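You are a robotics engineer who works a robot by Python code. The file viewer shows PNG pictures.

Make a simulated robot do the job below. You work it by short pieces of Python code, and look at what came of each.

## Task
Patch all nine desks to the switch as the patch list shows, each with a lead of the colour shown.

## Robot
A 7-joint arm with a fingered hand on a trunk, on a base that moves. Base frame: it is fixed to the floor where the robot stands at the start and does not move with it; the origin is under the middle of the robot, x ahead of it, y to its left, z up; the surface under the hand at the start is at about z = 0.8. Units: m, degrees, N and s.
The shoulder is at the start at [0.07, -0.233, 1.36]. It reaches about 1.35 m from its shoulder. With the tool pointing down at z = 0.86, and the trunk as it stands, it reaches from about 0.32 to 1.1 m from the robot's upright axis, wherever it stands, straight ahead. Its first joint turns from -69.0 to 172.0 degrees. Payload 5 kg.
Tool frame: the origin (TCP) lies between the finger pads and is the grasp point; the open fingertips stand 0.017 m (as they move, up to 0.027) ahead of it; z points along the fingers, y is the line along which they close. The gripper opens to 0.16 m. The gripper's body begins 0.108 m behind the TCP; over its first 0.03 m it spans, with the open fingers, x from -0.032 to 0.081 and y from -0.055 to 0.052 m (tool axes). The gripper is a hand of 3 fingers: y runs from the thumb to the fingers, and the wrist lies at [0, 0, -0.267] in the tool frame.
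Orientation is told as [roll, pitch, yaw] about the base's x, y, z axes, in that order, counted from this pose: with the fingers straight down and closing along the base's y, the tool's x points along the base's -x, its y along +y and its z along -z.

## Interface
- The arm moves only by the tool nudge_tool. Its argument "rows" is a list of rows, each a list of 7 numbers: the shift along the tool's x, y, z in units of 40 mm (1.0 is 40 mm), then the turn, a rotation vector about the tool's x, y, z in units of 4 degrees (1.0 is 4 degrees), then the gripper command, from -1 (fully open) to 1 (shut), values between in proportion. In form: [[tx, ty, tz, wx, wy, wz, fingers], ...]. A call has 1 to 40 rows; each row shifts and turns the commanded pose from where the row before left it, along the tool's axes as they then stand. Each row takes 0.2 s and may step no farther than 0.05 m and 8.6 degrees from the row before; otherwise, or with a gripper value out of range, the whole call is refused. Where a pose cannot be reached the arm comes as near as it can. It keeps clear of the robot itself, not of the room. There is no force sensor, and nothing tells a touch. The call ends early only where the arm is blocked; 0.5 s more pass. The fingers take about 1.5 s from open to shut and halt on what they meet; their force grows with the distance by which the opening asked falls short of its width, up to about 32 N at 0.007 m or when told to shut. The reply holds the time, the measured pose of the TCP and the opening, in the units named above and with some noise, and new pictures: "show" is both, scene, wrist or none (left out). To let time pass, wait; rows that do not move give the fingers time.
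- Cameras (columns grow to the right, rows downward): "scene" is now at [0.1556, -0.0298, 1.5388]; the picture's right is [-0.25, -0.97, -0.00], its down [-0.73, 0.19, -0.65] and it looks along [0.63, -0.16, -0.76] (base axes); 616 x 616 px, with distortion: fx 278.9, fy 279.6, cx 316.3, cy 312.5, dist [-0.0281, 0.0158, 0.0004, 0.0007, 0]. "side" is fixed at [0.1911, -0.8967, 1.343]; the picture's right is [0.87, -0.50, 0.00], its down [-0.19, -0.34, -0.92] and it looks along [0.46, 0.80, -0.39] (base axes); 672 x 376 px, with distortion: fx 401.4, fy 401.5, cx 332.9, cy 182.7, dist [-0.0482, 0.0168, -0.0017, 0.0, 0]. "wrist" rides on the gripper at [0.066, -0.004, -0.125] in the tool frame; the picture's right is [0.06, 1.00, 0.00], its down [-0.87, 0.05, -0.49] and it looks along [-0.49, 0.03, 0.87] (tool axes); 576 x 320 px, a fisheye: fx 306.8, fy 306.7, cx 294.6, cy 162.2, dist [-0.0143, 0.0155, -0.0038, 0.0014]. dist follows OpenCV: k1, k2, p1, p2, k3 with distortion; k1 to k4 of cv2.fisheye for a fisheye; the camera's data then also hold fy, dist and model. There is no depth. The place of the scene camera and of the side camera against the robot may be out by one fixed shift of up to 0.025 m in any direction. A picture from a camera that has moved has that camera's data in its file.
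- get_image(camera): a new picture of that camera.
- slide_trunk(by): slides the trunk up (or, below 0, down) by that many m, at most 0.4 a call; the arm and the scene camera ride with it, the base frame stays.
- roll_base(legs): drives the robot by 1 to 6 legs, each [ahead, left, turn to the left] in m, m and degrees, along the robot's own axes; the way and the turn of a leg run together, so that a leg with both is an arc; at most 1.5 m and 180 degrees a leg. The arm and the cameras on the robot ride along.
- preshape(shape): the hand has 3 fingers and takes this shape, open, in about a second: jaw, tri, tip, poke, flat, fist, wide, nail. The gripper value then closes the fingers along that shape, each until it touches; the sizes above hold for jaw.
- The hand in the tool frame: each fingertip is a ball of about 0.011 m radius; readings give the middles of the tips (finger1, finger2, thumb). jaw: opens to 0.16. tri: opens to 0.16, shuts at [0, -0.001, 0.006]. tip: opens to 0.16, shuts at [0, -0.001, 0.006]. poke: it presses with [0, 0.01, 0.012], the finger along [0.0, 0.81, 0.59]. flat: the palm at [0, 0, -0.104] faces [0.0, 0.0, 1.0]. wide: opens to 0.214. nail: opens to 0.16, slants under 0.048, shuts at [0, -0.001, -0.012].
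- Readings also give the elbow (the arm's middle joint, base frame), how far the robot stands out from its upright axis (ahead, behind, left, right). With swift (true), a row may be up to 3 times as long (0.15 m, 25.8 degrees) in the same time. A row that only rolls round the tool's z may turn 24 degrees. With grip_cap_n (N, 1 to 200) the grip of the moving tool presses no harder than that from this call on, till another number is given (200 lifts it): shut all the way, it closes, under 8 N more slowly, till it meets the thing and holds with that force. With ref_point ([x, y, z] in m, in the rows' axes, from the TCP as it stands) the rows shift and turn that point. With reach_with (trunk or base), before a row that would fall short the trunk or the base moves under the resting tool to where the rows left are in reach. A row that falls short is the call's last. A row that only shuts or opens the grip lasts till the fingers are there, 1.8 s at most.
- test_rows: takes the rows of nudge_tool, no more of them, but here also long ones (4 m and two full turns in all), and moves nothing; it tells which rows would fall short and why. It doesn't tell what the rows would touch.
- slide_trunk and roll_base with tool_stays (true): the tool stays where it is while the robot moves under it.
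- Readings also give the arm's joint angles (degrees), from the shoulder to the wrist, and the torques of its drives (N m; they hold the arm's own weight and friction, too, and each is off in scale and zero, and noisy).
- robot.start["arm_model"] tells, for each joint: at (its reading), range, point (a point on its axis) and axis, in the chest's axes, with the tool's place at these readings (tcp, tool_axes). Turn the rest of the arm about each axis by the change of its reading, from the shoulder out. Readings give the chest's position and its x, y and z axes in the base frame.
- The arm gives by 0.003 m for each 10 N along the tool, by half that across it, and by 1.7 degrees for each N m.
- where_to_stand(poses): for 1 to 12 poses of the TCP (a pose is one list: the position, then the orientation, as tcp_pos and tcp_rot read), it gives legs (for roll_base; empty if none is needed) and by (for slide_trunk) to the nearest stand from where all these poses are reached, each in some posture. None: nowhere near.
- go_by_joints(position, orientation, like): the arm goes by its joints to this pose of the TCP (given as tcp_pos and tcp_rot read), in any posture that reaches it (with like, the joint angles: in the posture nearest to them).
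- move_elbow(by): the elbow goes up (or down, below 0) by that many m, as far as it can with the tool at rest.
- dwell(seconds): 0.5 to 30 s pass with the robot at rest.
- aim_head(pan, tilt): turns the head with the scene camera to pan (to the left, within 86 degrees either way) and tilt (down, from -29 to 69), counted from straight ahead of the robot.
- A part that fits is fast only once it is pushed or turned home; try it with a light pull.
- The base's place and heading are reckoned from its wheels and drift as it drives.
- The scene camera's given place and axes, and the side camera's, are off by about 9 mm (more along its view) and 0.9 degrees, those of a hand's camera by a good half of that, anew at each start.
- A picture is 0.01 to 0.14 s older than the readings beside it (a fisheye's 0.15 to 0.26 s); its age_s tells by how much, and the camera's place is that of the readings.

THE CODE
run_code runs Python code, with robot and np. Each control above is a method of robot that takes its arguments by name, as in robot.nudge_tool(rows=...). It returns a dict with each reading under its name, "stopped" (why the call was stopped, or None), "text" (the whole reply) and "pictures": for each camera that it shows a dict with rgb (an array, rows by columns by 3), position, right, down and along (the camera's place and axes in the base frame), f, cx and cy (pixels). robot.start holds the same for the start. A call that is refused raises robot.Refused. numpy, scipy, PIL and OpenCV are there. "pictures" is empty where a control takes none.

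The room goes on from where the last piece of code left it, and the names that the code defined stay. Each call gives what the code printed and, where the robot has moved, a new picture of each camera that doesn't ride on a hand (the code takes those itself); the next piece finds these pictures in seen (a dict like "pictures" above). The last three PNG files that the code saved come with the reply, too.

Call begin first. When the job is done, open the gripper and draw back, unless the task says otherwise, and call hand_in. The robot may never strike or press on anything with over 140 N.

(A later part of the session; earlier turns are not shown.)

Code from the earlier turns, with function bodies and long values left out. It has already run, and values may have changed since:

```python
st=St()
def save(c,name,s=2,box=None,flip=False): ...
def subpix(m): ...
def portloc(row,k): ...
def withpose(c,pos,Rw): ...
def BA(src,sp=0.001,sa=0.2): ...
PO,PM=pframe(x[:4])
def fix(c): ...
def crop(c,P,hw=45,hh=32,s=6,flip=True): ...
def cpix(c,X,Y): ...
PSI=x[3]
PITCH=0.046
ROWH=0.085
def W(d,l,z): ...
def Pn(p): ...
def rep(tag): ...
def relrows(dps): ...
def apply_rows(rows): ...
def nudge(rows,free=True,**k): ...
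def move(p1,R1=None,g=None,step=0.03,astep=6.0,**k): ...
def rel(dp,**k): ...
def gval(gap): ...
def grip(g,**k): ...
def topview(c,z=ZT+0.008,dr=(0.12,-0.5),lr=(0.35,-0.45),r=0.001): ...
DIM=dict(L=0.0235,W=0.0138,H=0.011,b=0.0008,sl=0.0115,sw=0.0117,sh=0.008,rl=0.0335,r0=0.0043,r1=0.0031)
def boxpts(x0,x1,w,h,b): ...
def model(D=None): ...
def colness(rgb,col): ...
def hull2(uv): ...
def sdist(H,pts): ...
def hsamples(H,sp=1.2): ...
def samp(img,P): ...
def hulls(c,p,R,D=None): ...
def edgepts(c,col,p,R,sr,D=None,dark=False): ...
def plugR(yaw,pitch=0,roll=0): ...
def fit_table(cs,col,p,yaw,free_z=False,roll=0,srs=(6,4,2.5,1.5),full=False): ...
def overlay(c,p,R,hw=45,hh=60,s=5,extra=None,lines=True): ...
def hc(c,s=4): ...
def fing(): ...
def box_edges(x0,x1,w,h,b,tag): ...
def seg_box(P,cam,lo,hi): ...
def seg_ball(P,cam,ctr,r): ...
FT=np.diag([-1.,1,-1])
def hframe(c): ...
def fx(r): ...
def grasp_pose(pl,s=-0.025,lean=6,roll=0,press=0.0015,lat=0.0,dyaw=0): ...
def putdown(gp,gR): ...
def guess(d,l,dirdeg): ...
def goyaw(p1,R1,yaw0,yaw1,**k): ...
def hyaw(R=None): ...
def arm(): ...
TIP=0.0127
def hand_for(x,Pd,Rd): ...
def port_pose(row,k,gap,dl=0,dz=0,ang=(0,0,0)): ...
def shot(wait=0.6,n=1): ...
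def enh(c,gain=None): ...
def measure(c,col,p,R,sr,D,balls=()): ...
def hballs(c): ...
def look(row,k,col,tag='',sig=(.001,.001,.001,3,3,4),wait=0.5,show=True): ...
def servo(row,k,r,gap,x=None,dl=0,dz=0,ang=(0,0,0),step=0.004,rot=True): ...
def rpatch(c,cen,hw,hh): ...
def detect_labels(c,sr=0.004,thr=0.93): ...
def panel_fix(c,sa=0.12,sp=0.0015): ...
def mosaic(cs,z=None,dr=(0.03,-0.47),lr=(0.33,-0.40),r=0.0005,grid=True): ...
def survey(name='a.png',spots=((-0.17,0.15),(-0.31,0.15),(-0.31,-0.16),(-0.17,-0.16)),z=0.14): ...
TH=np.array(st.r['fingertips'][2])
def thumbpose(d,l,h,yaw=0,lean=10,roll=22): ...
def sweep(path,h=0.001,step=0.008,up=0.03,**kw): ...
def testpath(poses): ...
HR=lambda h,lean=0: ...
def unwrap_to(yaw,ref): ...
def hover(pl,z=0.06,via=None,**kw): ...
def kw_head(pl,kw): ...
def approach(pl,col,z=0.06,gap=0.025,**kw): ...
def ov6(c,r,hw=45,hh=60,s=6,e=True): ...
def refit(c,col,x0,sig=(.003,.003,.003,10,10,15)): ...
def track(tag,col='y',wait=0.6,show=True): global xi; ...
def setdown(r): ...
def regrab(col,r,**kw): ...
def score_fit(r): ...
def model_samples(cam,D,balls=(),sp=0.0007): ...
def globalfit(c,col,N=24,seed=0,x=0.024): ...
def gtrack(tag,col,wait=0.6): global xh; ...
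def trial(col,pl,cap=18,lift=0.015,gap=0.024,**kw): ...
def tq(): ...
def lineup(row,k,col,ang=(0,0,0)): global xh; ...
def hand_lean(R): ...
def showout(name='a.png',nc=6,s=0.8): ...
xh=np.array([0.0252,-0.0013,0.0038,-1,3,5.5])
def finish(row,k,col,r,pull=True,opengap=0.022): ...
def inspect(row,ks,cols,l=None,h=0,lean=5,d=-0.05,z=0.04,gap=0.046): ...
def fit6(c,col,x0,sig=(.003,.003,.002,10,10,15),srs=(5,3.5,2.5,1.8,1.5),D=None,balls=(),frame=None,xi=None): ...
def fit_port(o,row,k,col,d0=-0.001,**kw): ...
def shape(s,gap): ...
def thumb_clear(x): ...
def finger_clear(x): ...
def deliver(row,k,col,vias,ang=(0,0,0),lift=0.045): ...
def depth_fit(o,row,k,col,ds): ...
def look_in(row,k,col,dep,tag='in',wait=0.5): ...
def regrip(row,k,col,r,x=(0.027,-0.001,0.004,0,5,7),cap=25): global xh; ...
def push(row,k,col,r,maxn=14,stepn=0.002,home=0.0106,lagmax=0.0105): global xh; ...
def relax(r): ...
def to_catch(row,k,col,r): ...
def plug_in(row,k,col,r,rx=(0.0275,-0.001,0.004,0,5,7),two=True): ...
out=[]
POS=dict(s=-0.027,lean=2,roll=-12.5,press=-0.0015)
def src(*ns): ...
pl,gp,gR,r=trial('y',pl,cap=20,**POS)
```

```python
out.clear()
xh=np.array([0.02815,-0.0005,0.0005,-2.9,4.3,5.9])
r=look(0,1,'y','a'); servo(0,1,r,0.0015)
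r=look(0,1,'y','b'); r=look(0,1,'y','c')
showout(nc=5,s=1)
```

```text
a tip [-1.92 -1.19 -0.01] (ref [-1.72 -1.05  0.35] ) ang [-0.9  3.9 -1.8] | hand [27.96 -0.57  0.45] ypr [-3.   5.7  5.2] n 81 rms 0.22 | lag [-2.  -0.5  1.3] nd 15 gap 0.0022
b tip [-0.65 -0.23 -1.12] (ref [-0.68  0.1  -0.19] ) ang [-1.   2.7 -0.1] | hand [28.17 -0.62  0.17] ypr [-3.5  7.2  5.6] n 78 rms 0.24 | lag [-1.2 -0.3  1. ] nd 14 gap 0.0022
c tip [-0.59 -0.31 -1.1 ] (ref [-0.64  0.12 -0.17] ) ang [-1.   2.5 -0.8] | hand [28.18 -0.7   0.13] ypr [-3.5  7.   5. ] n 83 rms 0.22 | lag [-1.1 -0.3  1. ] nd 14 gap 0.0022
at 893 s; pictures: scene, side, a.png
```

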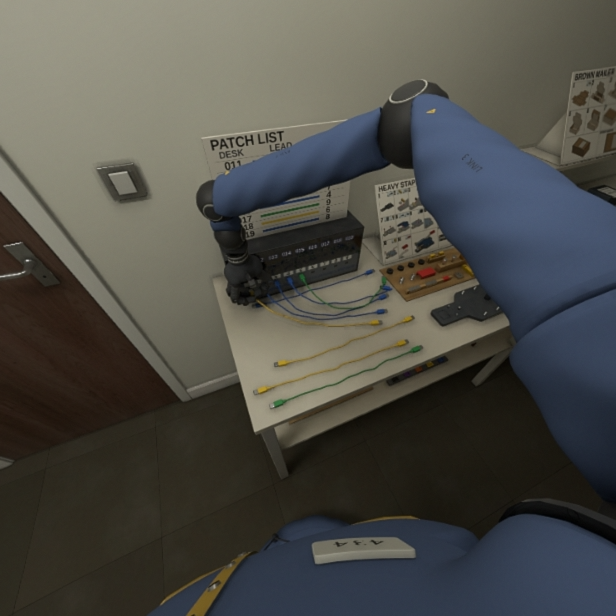

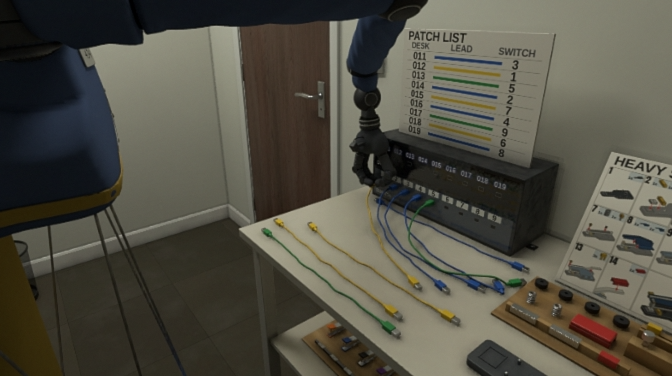

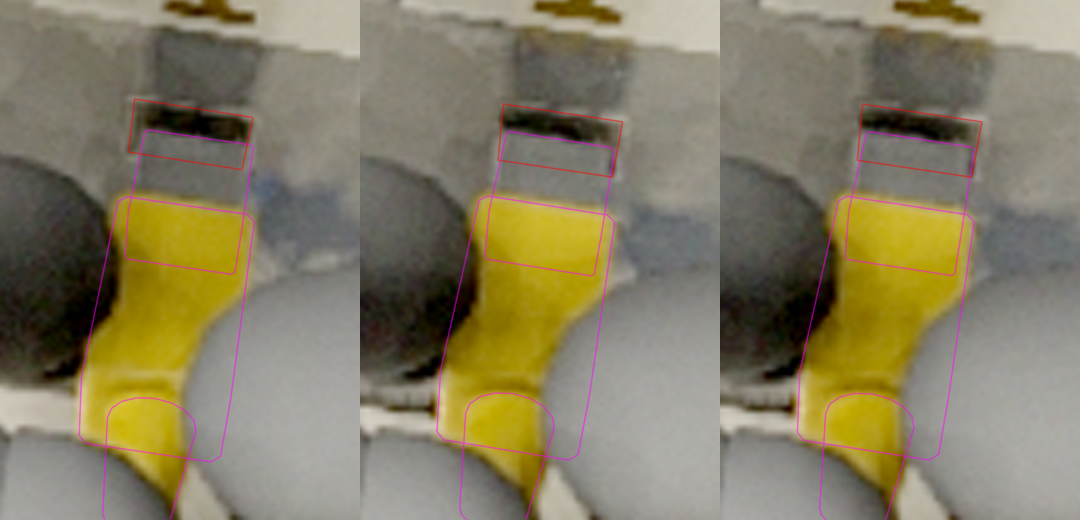

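```python
out.clear()
rel((0,0,0.0004),free=False); r=look(0,1,'y','d'); st.lag0=(r['o']['tcp']-st.p)@PM; st.tq0=tq()
r,ok=plug_in(0,1,'y',r); print(ok)
showout(nc=6,s=0.7)
```

```text
d tip [-0.74 -0.29 -0.34] (ref [-0.67 -0.5   0.48] ) ang [0.1 2.6 0.9] | hand [28.08 -0.32  0.3 ] ypr [-2.4  6.9  6.7] n 76 rms 0.20 | lag [-1.1 -0.9  1.3] nd 14 gap 0.0022
enter tip [ 0.53 -0.13 -0.59] (ref [0.39 0.43 0.43] ) ang [-0.6  3.2 -1.6] | hand [28.26 -0.93  0.15] ypr [-3.   7.6  4.2] n 85 rms 0.21 | lag [-2.1 -0.2  1.3] nd 15 gap 0.0022
      lean 4.4 extra lag 0.9 dtq [-0.8   0.55 -0.37 -0.09]
enter tip [ 2.66 -0.13  0.41] (ref [ 2.29 -0.26  0.62] ) ang [ 0.6  1.6 -2.3] | hand [28.53 -0.58  0.65] ypr [-1.9  6.   3.6] n 78 rms 0.18 | lag [-2.2 -0.9  1.4] nd 14 gap 0.0022
      lean 4.5 extra lag 1.0 dtq [-1.42  0.9  -0.47 -0.08]
in depth 5.4 (by hand 4.1) ang [ 0.  -0.3 -0.2] | hand [29.4 -0.6 -0.2 -2.6  4.2  5.8] n 55 edge 1.0 | lag [-2.4 -0.4  1.4] gap 0.0021
      lean 4.5 extra lag 1.2 dtq [-0.79  1.27 -0.3  -0.1 ]
open depth 4.9 (by hand 3.7) ang [-2.3 -1.6  1.3] | hand [29.8 -2.4 -0.5 -5.3  3.   6.8] n 72 edge 1.0 | lag [-2.2  0.1  1.5] gap 0.0205
placed depth 4.8 (by hand 5.2) ang [-0.9 -1.2  0.6] | hand [27.1 -1.5  4.  -1.   3.8  7.5] n 74 edge 0.9 | lag [-1.9 -0.4  1.7] gap 0.0205
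gripped depth 4.6 (by hand 5.1) ang [-0.6 -1.7 -0.7] | hand [27.  -0.3  3.5 -0.7  3.2  6.2] n 66 edge 1.0 | lag [-2.1 -0.3  2.3] gap 0.0033
in depth 4.7 (by hand 4.6) ang [-0.3 -1.6 -0.8] | hand [27.1 -0.2  3.4 -0.5  3.3  6. ] n 67 edge 1.0 | lag [-4.  -0.4  2.4] gap 0.0033
      lean 4.8 extra lag 2.2 dtq [-1.19  0.67 -0.77  0.07]
in depth 4.7 (by hand 5.2) ang [-0.5 -0.5 -1.1] | hand [26.6 -0.4  4.2 -0.6  4.5  5.7] n 67 edge 0.9 | lag [-5.5 -0.3  1.5] gap 0.0034
      lean 4.9 extra lag 3.6 dtq [-3.53  2.12 -1.95  0.01]
in depth 5.2 (by hand 5.5) ang [-0.9 -0.4 -1.8] | hand [26.5 -0.6  4.  -1.   4.6  5. ] n 66 edge 1.0 | lag [-6.9 -0.   1.8] gap 0.0034
      lean 4.9 extra lag 5.0 dtq [-5.05  3.17 -2.91 -0.05]
in depth 6.7 (by hand 6.9) ang [-0.8 -0.5 -0.7] | hand [26.4 -0.5  4.  -0.8  4.5  6.1] n 65 edge 0.9 | lag [-7.4 -0.1  1.8] gap 0.0032
      lean 5.0 extra lag 5.5 dtq [-6.31  3.74 -3.5   0.04]
in depth 8.1 (by hand 8.0) ang [-1.   0.  -1.7] | hand [26.6 -0.7  3.4 -1.   4.9  5.1] n 58 edge 1.0 | lag [-8.2  0.1  2.4] gap 0.0032
      lean 4.8 extra lag 6.3 dtq [-7.67  4.43 -3.84  0.  ]
in depth 12.0 (by hand 12.2) ang [-0.2 -0.1 -1.8] | hand [26.4 -0.4  3.8 -0.3  5.   5.2] n 63 edge 0.8 | lag [-6.  -0.4  1.9] gap 0.0034
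      lean 5.1 extra lag 4.1 dtq [-6.18  3.22 -2.96  0.04]
in depth 12.0 (by hand 12.2) ang [-0.3 -0.  -2. ] | hand [26.3 -0.4  3.7 -0.4  5.   4.9] n 65 edge 0.8 | lag [-8.  -0.3  2. ] gap 0.0034
      lean 5.0 extra lag 6.1 dtq [-6.65  4.26 -3.63 -0.02]
in depth 12.4 (by hand 12.5) ang [-0.3 -0.2 -2. ] | hand [26.3 -0.4  3.4 -0.4  4.8  5. ] n 60 edge 0.8 | lag [-9.5 -0.2  2.3] gap 0.0033
      lean 5.0 extra lag 7.6 dtq [-9.32  5.68 -4.81 -0.04]
HOME
open depth 12.5 (by hand 12.9) ang [ 0.  -2.  -2.1] | hand [25.9 -1.2  3.7 -0.4  3.   4.9] n 122 edge 0.7 | lag [-1.4  0.4  2.1] gap 0.0229
home
at 918 s; pictures: scene, side, a.png
```

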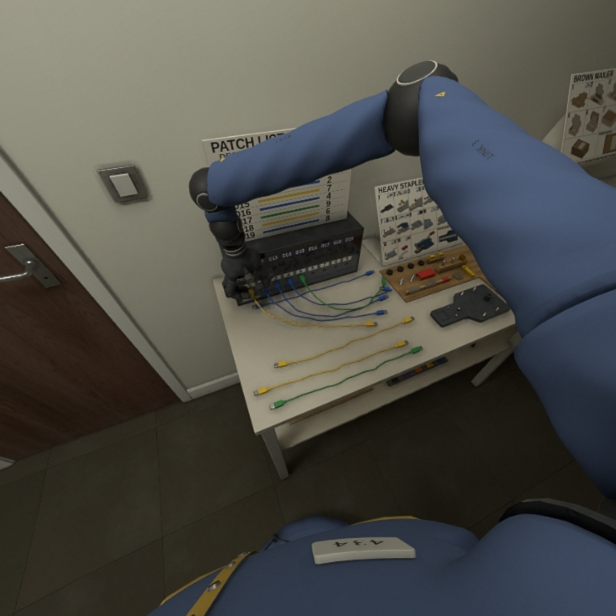

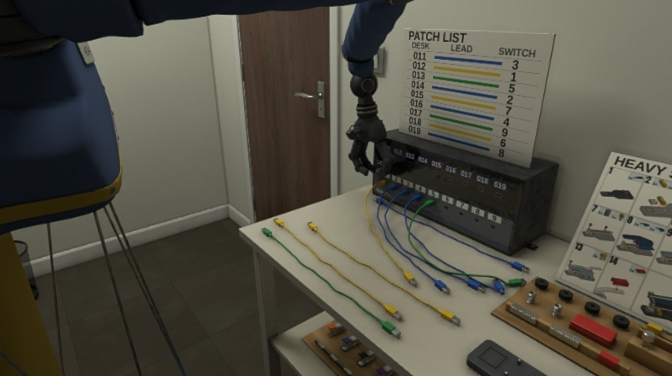

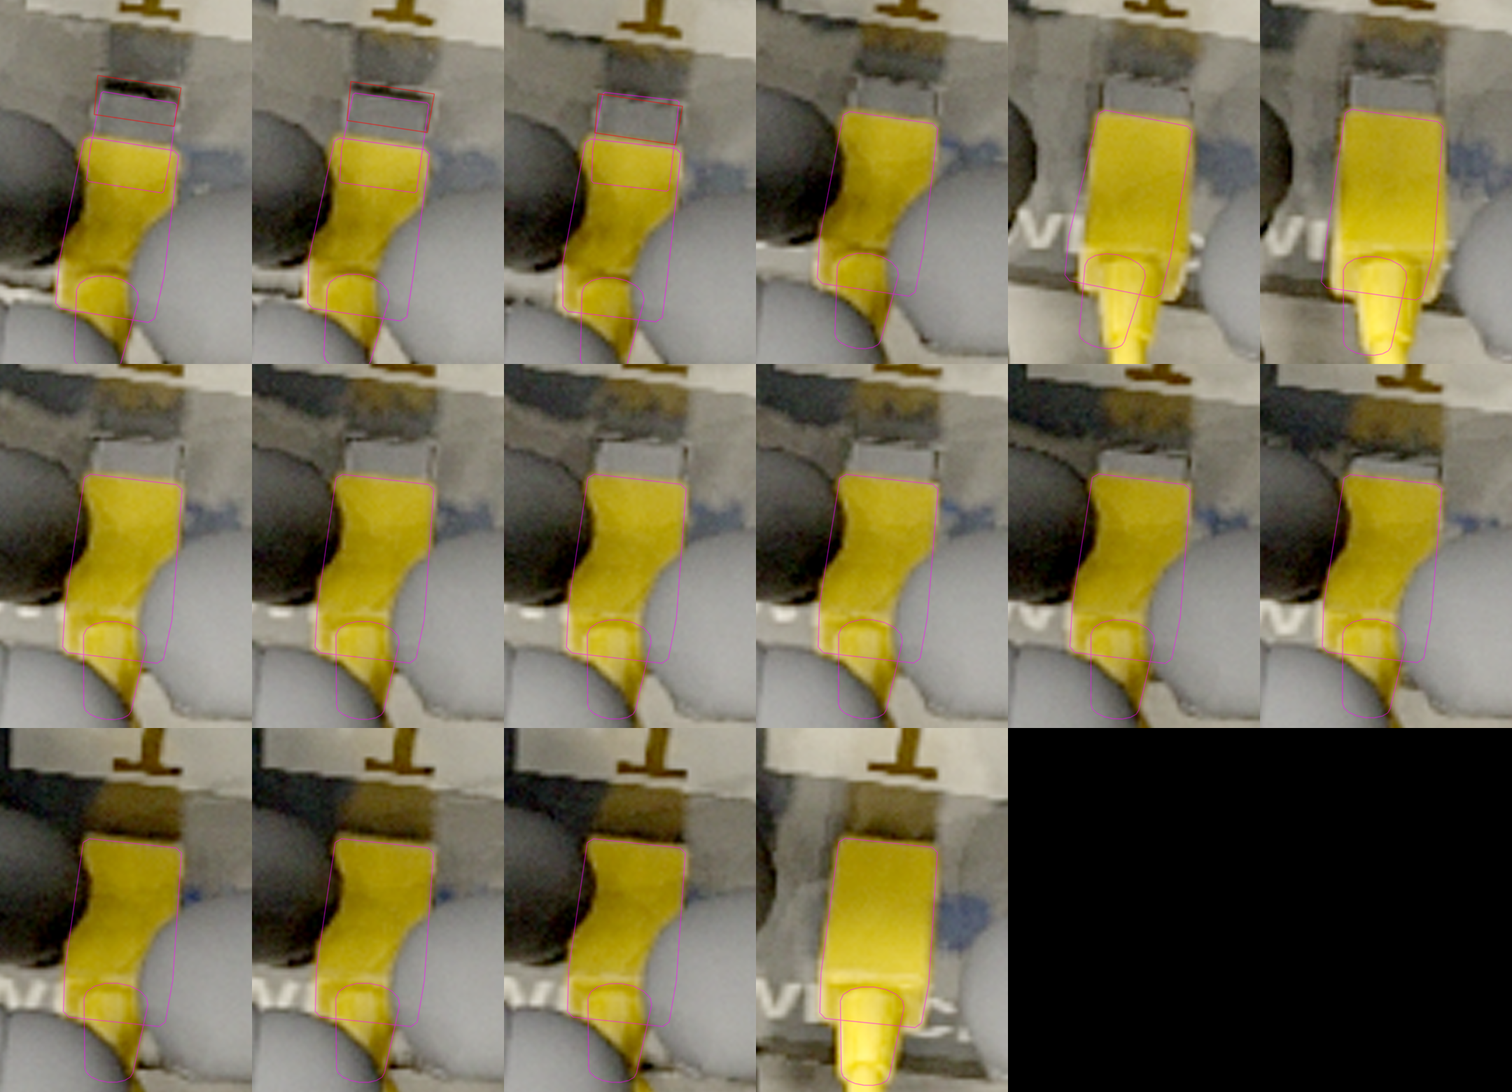

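```python
out.clear()
o=inspect(0,[1,2,3],'ybb',gap=0.14,lean=0,d=-0.045,z=0.035)
o=inspect(0,[3,4,5],'bbg',gap=0.14,lean=0,d=-0.045,z=0.035)
for x in [(0.0275,-0.001,0.004,0,5,7),(0.0275,-0.001,0.004,0,5,0),(0.0275,-0.001,0.002,0,5,-2),(0.0275,-0.001,0.0,0,5,-2),(0.0275,-0.001,0.003,0,6,-8),(0.0275,-0.001,0.002,0,0,-2),(0.0275,-0.001,0.002,0,10,-2),(0.0275,-0.001,0.004,0,5,-4)]:
    print(x,round(thumb_clear(np.array(x)),1),round(finger_clear(np.array(x)),1))
showout(nc=6,s=0.8); save(o,'b.png',2,flip=True)
```

```text
port 0 1 boot face [-0.49  0.04  0.03] ypr [-0.1 -0.8 -0.2] n 147 rms 0.23
port 0 2 boot face [-0.34  0.04  0.02] ypr [ 0.  -1.  -1.9] n 121 rms 0.21
port 0 3 boot face [-0.23 -0.16  0.01] ypr [-0.  -1.4 -3.6] n 124 rms 0.20
port 0 3 boot face [-0.49 -0.01  0.03] ypr [-0.1 -1.  -1.1] n 136 rms 0.19
port 0 4 boot face [-1.03 -0.23  0.02] ypr [-0.2 -1.8 -0.2] n 120 rms 0.24
port 0 5 boot face [-0.93 -0.13  0.03] ypr [-0.2 -1.5 -0.8] n 125 rms 0.19
(0.0275, -0.001, 0.004, 0, 5, 7) 2.3 -5.9
(0.0275, -0.001, 0.004, 0, 5, 0) -2.4 -1.1
(0.0275, -0.001, 0.002, 0, 5, -2) -1.7 2.3
(0.0275, -0.001, 0.0, 0, 5, -2) 0.2 4.3
(0.0275, -0.001, 0.003, 0, 6, -8) -7.5 4.6
(0.0275, -0.001, 0.002, 0, 0, -2) 0.7 3.4
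(0.0275, -0.001, 0.002, 0, 10, -2) -4.3 -0.8
(0.0275, -0.001, 0.004, 0, 5, -4) -5.1 1.6
at 921 s; pictures: scene, side, a.png, b.png
```

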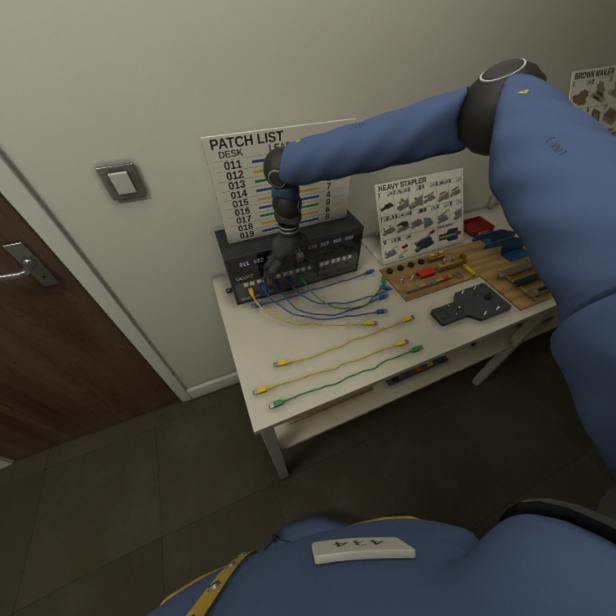

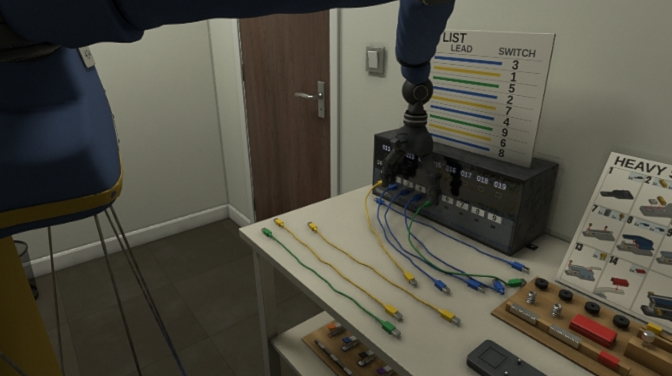

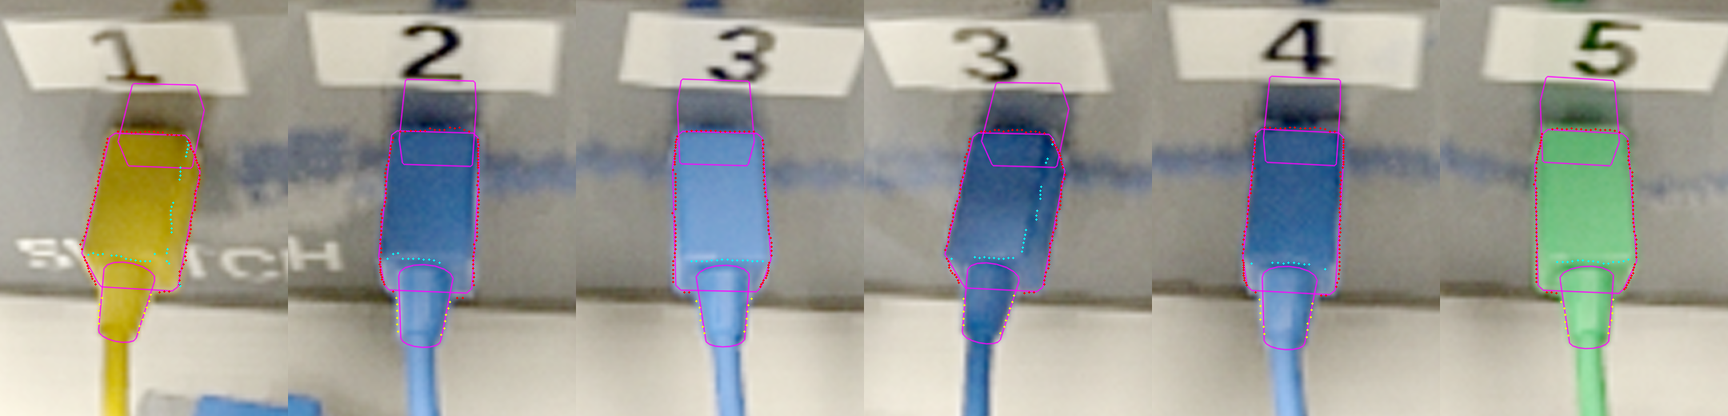

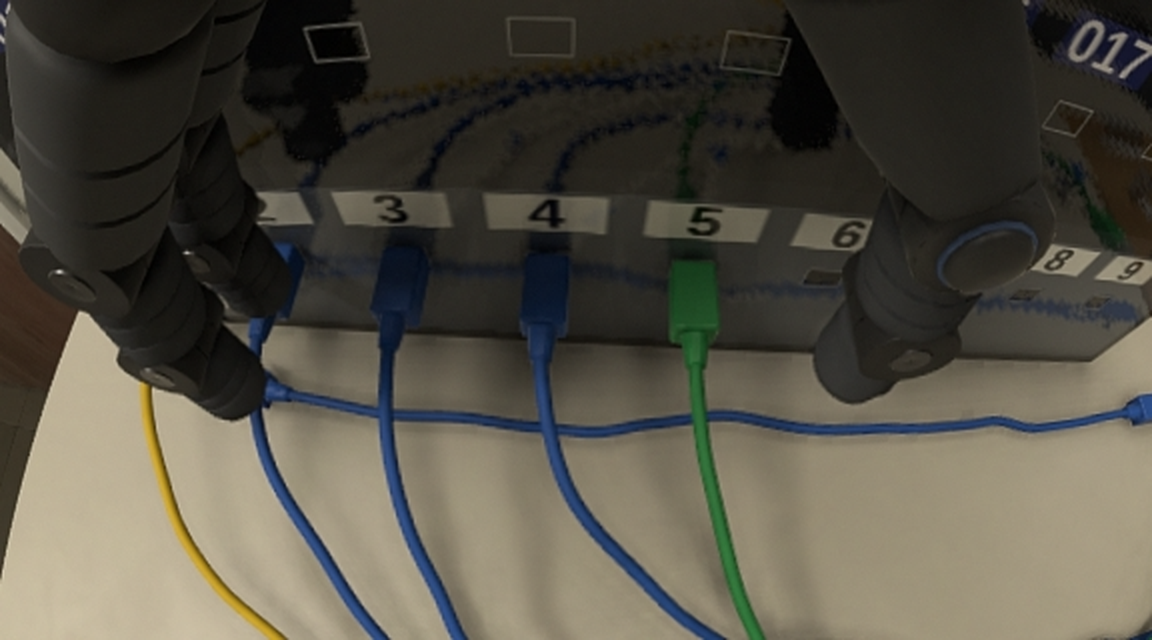

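```python
def reseat(row,k,col,x,pushmm=7,pull=True):
    global xh
    x=np.array(x,float); print('clear',round(thumb_clear(x),1),round(finger_clear(x),1))
    Pd=PO+PM@(portloc(row,k)+[-0.0006,0,0]); p1,R1=hand_for(x,Pd,PM)
    move(p1+PM@[-0.02,0,0.035],R1,step=0.02); grip(gval(0.022)); move(p1+PM@[-0.004,0,0.018],R1,step=0.008); st.head=0
    c=shot(); o=panel_fix(c); xh=x.copy()
    r=dict(o=o,tip=np.array([0.0121,0,0]))
    move(st.p+(p1+PM@[-0.002,0,0.008]-o['tcp']),R1@o['R'].T@st.R,step=0.005,free=False)
    c=shot(); r['o']=panel_fix(c); print('dtq',np.round(tq(),2))
    r=regrip(row,k,col,r,x=x)
    if pull:
        rel((-0.002,0,0),free=False); q=look_in(row,k,col,0.012,'pull'); print('      dtq',np.round(tq()-st.tq0,2)[3:]); rel((0.002,0,0),free=False)
    for i in range(2):
        rel((pushmm/2000,0,0),free=False,step=0.002); r=look_in(row,k,col,0.012,'push'); print('      dtq',np.round(tq()-st.tq0,2)[3:])
    finish(row,k,col,r,pull=False)
out.clear()
reseat(0,4,'b',(0.028,-0.001,0.0022,0,3.6,0))
showout(nc=6,s=0.8)
```

```text
clear 0.1 1.0
dtq [68.65  1.55 14.2  -3.06  0.49  0.08  0.13]
placed depth 11.8 (by hand 12.1) ang [ 0.3 -0.1  0.5] | hand [27.5 -1.3 -0.7  0.1  3.4  0.5] n 120 edge 0.8 | lag [-2.3  0.5  3.8] gap 0.0214
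placed depth 11.8 (by hand 13.0) ang [-0.3 -0.2  0.7] | hand [26.7 -1.   0.6 -0.4  3.4  0.7] n 123 edge 0.9 | lag [-1.7  0.3  5.4] gap 0.0212
gripped depth 11.8 (by hand 14.2) ang [-0.8 -1.4 -0.3] | hand [25.5 -1.3  1.4 -1.   2.1 -0.5] n 76 edge 0.8 | lag [-0.4  0.8  4.9] gap 0.0068
pull depth 11.5 (by hand 10.3) ang [-0.9 -0.4  0.5] | hand [26.8 -0.5  1.3 -0.9  3.2  0.4] n 65 edge 0.8 | lag [0.1 0.4 4.8] gap 0.0054
      dtq [ 1.97 -2.56  1.13  0.05]
push depth 11.6 (by hand 11.6) ang [-0.8  0.   0.2] | hand [25.5 -0.6  1.3 -1.   3.6  0.1] n 59 edge 0.8 | lag [-4.1  0.4  4.9] gap 0.0055
      dtq [-2.57  1.85 -1.25  0.13]
push depth 11.7 (by hand 11.7) ang [-0.8  0.1  0. ] | hand [25.5 -0.6  1.3 -1.1  3.7 -0. ] n 58 edge 0.7 | lag [-7.5  0.4  4.8] gap 0.0056
      dtq [-5.75  3.25 -2.73  0.11]
open depth 11.5 (by hand 11.9) ang [-1.5 -1.8  0.3] | hand [25.1 -0.7  1.2 -1.5  2.   0.3] n 121 edge 0.8 | lag [-1.5  0.1  5. ] gap 0.0226
at 941 s; pictures: scene, side, a.png
```

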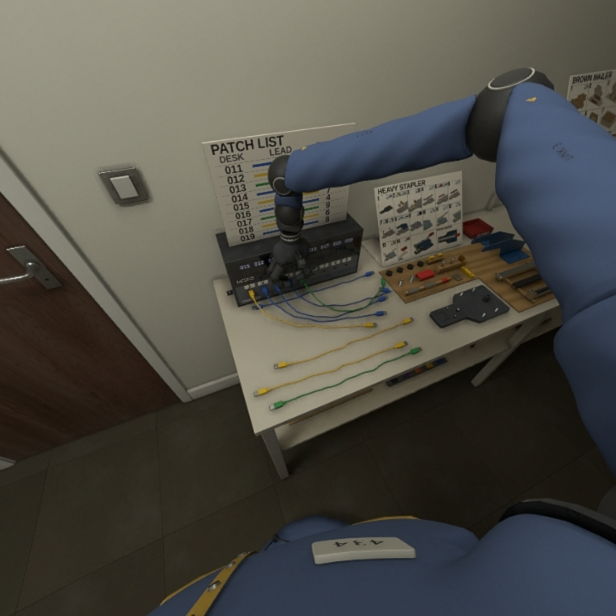

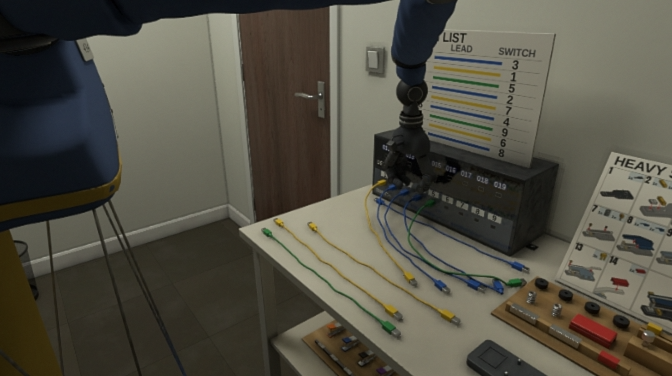

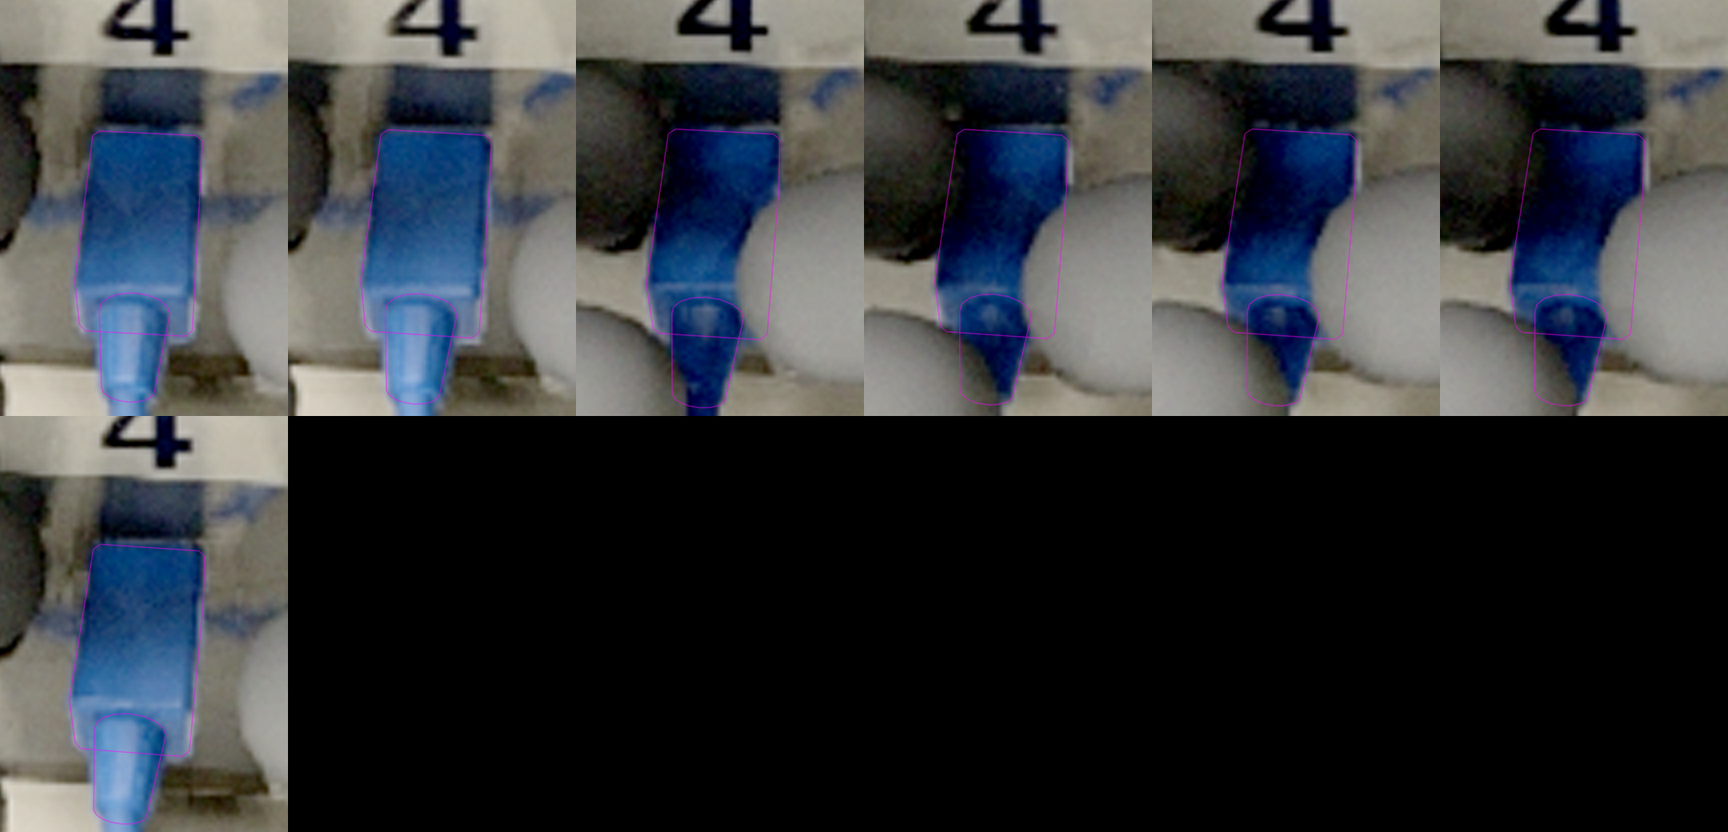

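```python
def thumbpush(row,k,col,mm=(3,6),off=(-0.011,0.011),lean=8,roll=15):
    R=plugR(PSI)@plugR(0,-lean,0)@plugR(0,0,roll)@FT
    tp=lambda d,dz=0: PO+PM@(portloc(row,k)+[d,off[0],off[1]+dz])-R@TH
    if abs(st.g-gval(0.10))>0.01:
        move(st.p+PM@[-0.015,0,0.015]); grip(gval(0.10))
    move(tp(-0.046,0.025),R,step=0.015); st.head=0
    o=panel_fix(shot()); cor=st.p-o['tcp']; move(tp(-0.040)+cor,R,step=0.008,free=False)
    o=panel_fix(shot()); cor=st.p-o['tcp']; t0=tq(); q=fit_port(o,row,k,col); print('before',fx(q),'cor',np.round(cor@PM*1000,1)); out.append(ov6(o,q,36,52,5))
    for m in mm:
        move(tp(-0.0337+m/1000)+cor,R,step=0.003,free=False); o=panel_fix(shot()); q=fit_port(o,row,k,col)
        print(m,fx(q),'lag',np.round((o['tcp']-st.p+cor)@PM*1000,1),'dtq',np.round(tq()-t0,2)[3:]); out.append(ov6(o,q,36,52,5))
    move(tp(-0.040)+cor,R,step=0.004,free=False); o=panel_fix(shot()); q=fit_port(o,row,k,col); print('after',fx(q)); out.append(ov6(o,q,36,52,5))
    move(tp(-0.046,0.025)+cor,R,step=0.01)
    return o
out.clear(); print(TH)
o=thumbpush(0,4,'b')
showout(nc=6,s=0.9); save(o,'b.png',2,flip=True)
```

```text
[ 0.     -0.0613  0.0049]
before [-1.04  0.14  0.02] ypr [-1.7 -1.3  0.5] n 102 rms 0.21 cor [ 1.7 -0.6 -1.4]
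3 [-0.93  0.15  0.01] ypr [-2.3 -1.1  0.2] n 95 rms 0.20 lag [-0.8 -0.6 -0.7] dtq [-0.24  0.98 -0.09 -0.13]
6 [-0.96  0.21  0.01] ypr [-2.9 -1.9 -0.1] n 94 rms 0.20 lag [-0.8 -1.3 -0.1] dtq [ 0.47  1.07 -0.02 -0.05]
after [-0.98  0.22  0.01] ypr [-3.2 -1.2  1.1] n 102 rms 0.13
at 952 s; pictures: scene, side, a.png, b.png
```

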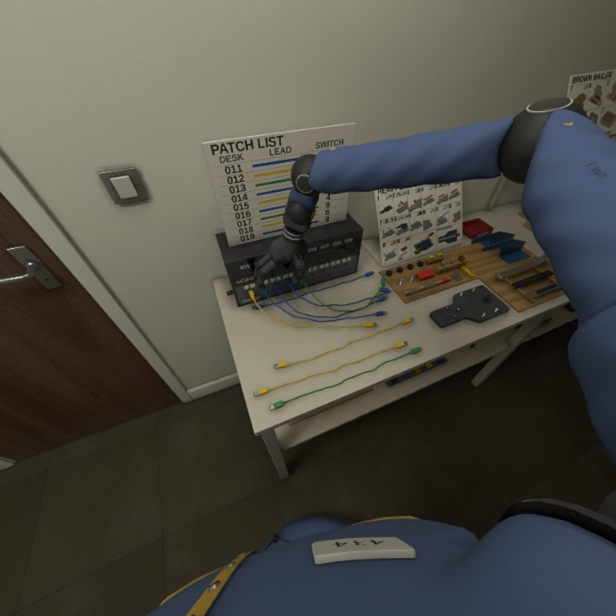

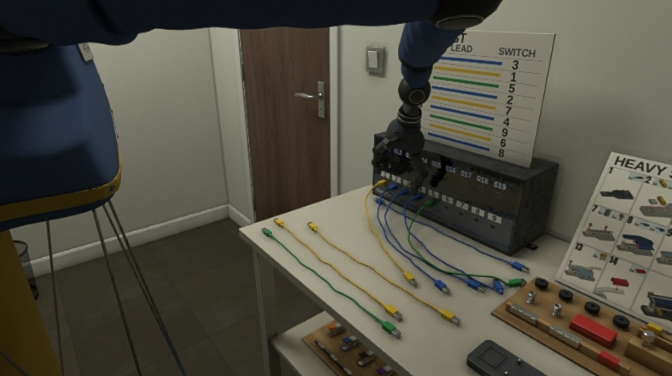

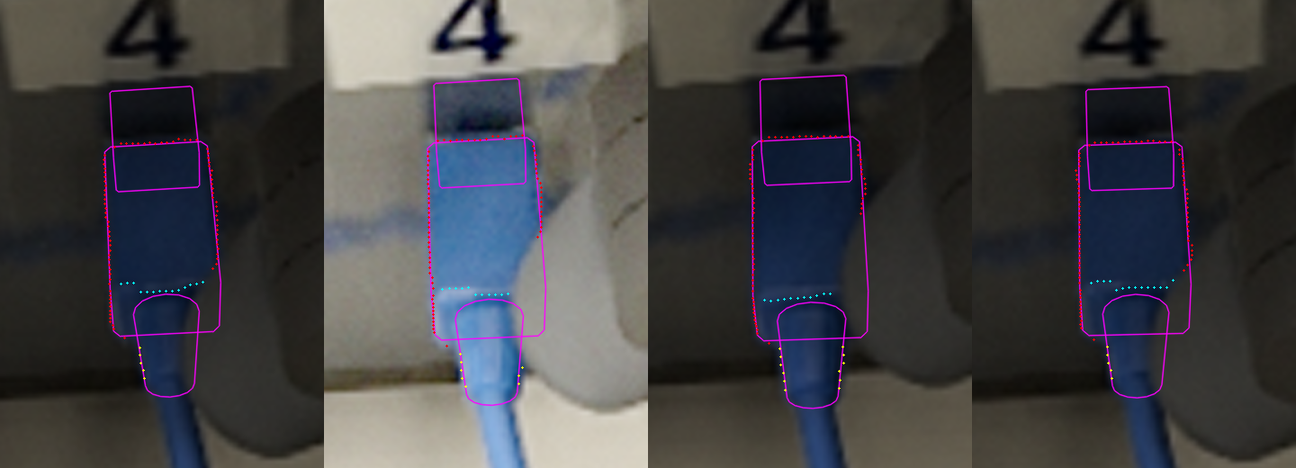

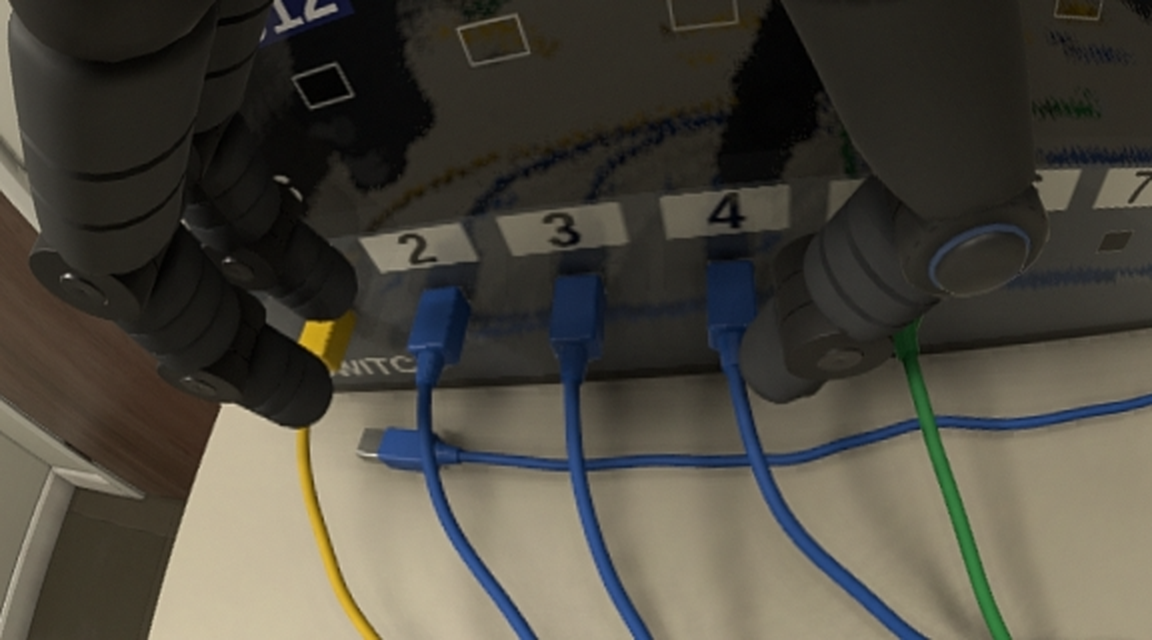

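```python
out.clear()
move(W(-0.07,0.046,0.06),HR(0,5),step=0.015)
shape('jaw',0.022); fing()
reseat(0,4,'b',(0.029,-0.001,-0.008,0,5,0),pushmm=7)
showout(nc=7,s=0.8)
```

```text
[ 1.  -0.6 -0.7] 0.023 [[14.5, 21.4, 6.4], [-15.0, 20.5, 5.7], [-0.4, -23.8, 5.3]]
clear 9.5 10.8
dtq [67.78  1.53 14.85 -2.58  0.55  0.12  0.13]
placed depth 11.8 (by hand 12.0) ang [-2.  -0.6  2.2] | hand [28.7 -0.4 -9.7 -1.9  4.5  2. ] n 114 edge 0.8 | lag [-1.6  0.3  2.5] gap 0.0235
placed depth 11.8 (by hand 12.0) ang [-1.7 -1.  -0.1] | hand [28.8 -0.6 -8.9 -1.6  4.3 -0.3] n 111 edge 0.8 | lag [-1.7 -0.2  3.5] gap 0.0228
gripped depth 12.2 (by hand 12.2) ang [-3.  -0.5 -2.6] | hand [29.1 -1.3 -7.  -2.8  4.6 -2.7] n 82 edge 0.8 | lag [-1.5  0.4  1.5] gap 0.0083
pull depth 12.2 (by hand 11.8) ang [-3.2 -0.3 -3.1] | hand [29.5 -1.2 -7.1 -3.   5.  -3.2] n 82 edge 0.8 | lag [0.1 0.4 1.6] gap 0.0082
      dtq [ 1.3  -1.78  0.74  0.  ]
push depth 12.2 (by hand 12.6) ang [-3.3  0.1 -3.1] | hand [28.7 -1.3 -6.9 -3.2  4.9 -3.2] n 75 edge 0.8 | lag [-4.6  0.7  1.7] gap 0.0083
      dtq [-3.32  2.48 -1.73  0.04]
push depth 12.5 (by hand 13.4) ang [-3.4  0.2 -2.2] | hand [28.2 -2.  -6.7 -3.5  4.8 -2.4] n 70 edge 0.7 | lag [-7.3  1.3  1.5] gap 0.0074
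      dtq [-5.69  3.58 -3.01  0.07]
open depth 12.4 (by hand 13.1) ang [-1.6 -0.9  0.9] | hand [28.3  0.2 -7.9 -1.3  4.3  0.8] n 112 edge 0.8 | lag [-2.1 -0.8  2.5] gap 0.0219
at 976 s; pictures: scene, side
```

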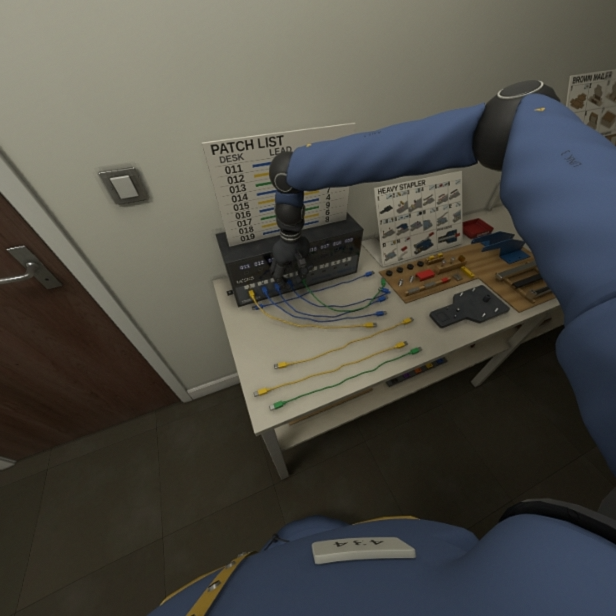

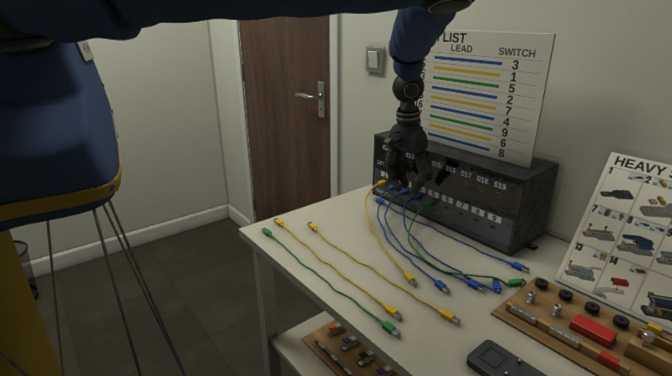

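```python
out.clear()
reseat(0,5,'g',(0.029,-0.001,-0.008,0,5,0),pushmm=7)
o=inspect(0,[3,4,5],'bbg',gap=0.14,lean=0,d=-0.045,z=0.05)
showout(nc=5,s=0.8)
```

```text
clear 9.5 10.8
dtq [66.8   2.11 14.85 -2.25  0.54  0.09  0.08]
placed depth 11.7 (by hand 11.7) ang [ 2.2 -0.7 -1.2] | hand [29.  -1.1 -9.   2.3  4.3 -1.3] n 110 edge 0.9 | lag [-0.3 -0.1  1.9] gap 0.0223
placed depth 11.6 (by hand 11.4) ang [ 2.1 -0.9  0.5] | hand [29.1 -0.7 -9.1  2.2  4.1  0.3] n 116 edge 0.7 | lag [-0.6 -0.2  2.9] gap 0.0211
gripped depth 12.2 (by hand 11.2) ang [ 1.4 -1.1 -1.5] | hand [30.  -1.2 -7.6  1.4  3.9 -1.6] n 91 edge 0.7 | lag [-0.8  0.3  1.4] gap 0.0079
pull depth 12.6 (by hand 10.9) ang [ 0.5 -0.2 -0.5] | hand [31.7 -1.  -7.6  0.5  4.9 -0.6] n 86 edge 0.6 | lag [-0.2  0.2  1.1] gap 0.0051
      dtq [-0.28 -1.23  0.14  0.12]
push depth 12.5 (by hand 11.9) ang [0.6 0.3 0.1] | hand [30.7 -0.6 -7.3  0.7  5.1 -0. ] n 88 edge 0.6 | lag [-4.6  0.1  1.2] gap 0.0048
      dtq [-4.06  2.42 -2.1   0.1 ]
push depth 12.5 (by hand 12.4) ang [ 0.7 -0.6 -0.2] | hand [30.2 -0.6 -6.7  0.8  3.9 -0.3] n 84 edge 0.6 | lag [-7.6  0.3  0.7] gap 0.0048
      dtq [-7.36  5.09 -3.56  0.03]
open depth 12.6 (by hand 12.4) ang [ 0.8 -1.  -0.3] | hand [30.3  0.9 -7.2  1.1  3.9 -0.6] n 112 edge 0.6 | lag [-0.7 -1.   1. ] gap 0.0232
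port 0 3 boot face [-1.17  0.12  0.03] ypr [-3.2 -0.8 -0.1] n 143 rms 0.17
port 0 4 boot face [-0.97  0.57  0.01] ypr [-2.4 -1.6  0.1] n 122 rms 0.20
port 0 5 boot face [ 0.03 -0.06  0.02] ypr [ 0.3 -1.6 -2.5] n 125 rms 0.19
at 995 s; pictures: scene, side, a.png
```

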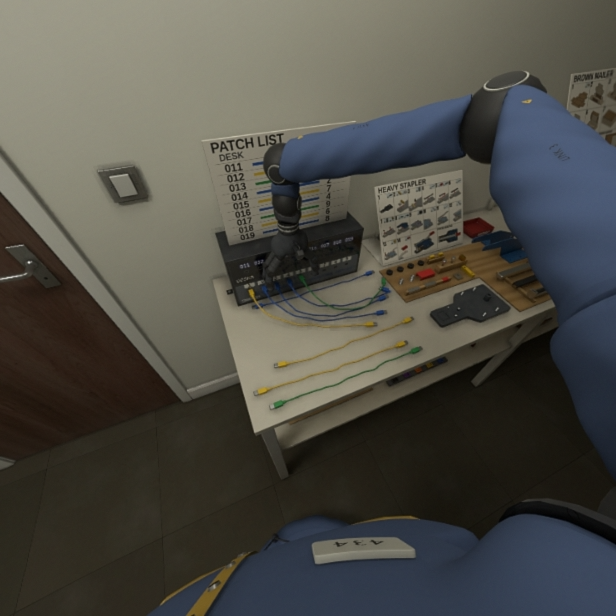

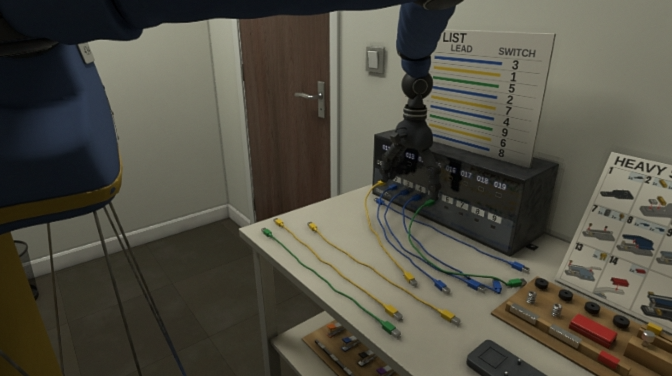

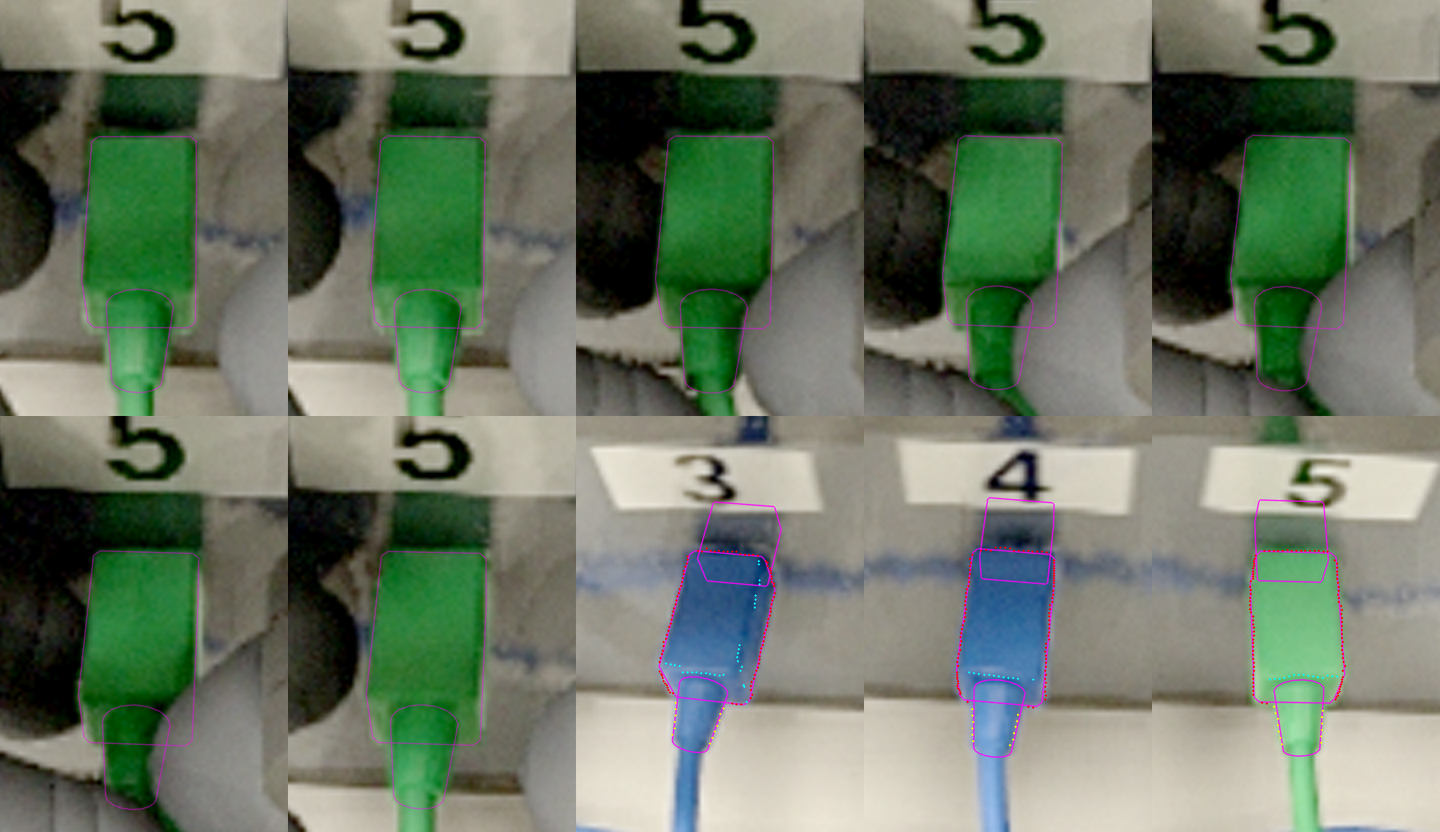

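```python
out.clear()
def check(row,ks,cols,z=0.035,d=-0.04,lean=3):
    res={}
    for k,col in zip(ks,cols):
        move(W(d,portloc(row,k)[1],row*ROWH+z),HR(0,lean),g=gval(0.05)); st.head=0
        q=look_in(row,k,col,0.0122,'port %d %d'%(row,k)); res[k]=q['tip'][0]
    return res
move(W(-0.045,0.046,0.05),HR(0,3),g=gval(0.05)); grip(gval(0.05))
check(0,[5,4,3,2,1],'gbbby')
showout(nc=5,s=0.9)
```

```text
port 0 5 depth 12.9 (by hand 3.0) ang [ 0.6 -0.9  0.1] | hand [ 38.3   0.4 -38.6   0.7   2.2   0.3] n 114 edge 0.6 | lag [-0.3  0.2  1.6] gap 0.0501
port 0 4 depth 11.3 (by hand 2.3) ang [-2.7 -1.2 -0. ] | hand [ 37.5   1.2 -37.5  -2.6   1.8  -0.1] n 120 edge 0.8 | lag [-0.5 -0.3  0.3] gap 0.0501
port 0 3 depth 11.7 (by hand 2.6) ang [-3.1 -0.5 -0.7] | hand [ 37.5   1.2 -37.9  -3.    2.5  -0.7] n 118 edge 0.8 | lag [-0.6 -0.7  0.6] gap 0.0501
port 0 2 depth 12.5 (by hand 2.3) ang [-0.1 -0.9 -1.3] | hand [ 38.7  -0.7 -36.9   0.    2.1  -1.2] n 120 edge 0.7 | lag [-0.7  0.5  0.2] gap 0.0501
port 0 1 depth 12.4 (by hand 3.0) ang [ 0.  -1.1 -0.8] | hand [ 37.9  -1.6 -37.6  -0.3   2.   -0.8] n 124 edge 0.8 | lag [-0.7  0.9  0.7] gap 0.0501
at 1003 s; pictures: scene, side, a.png
```

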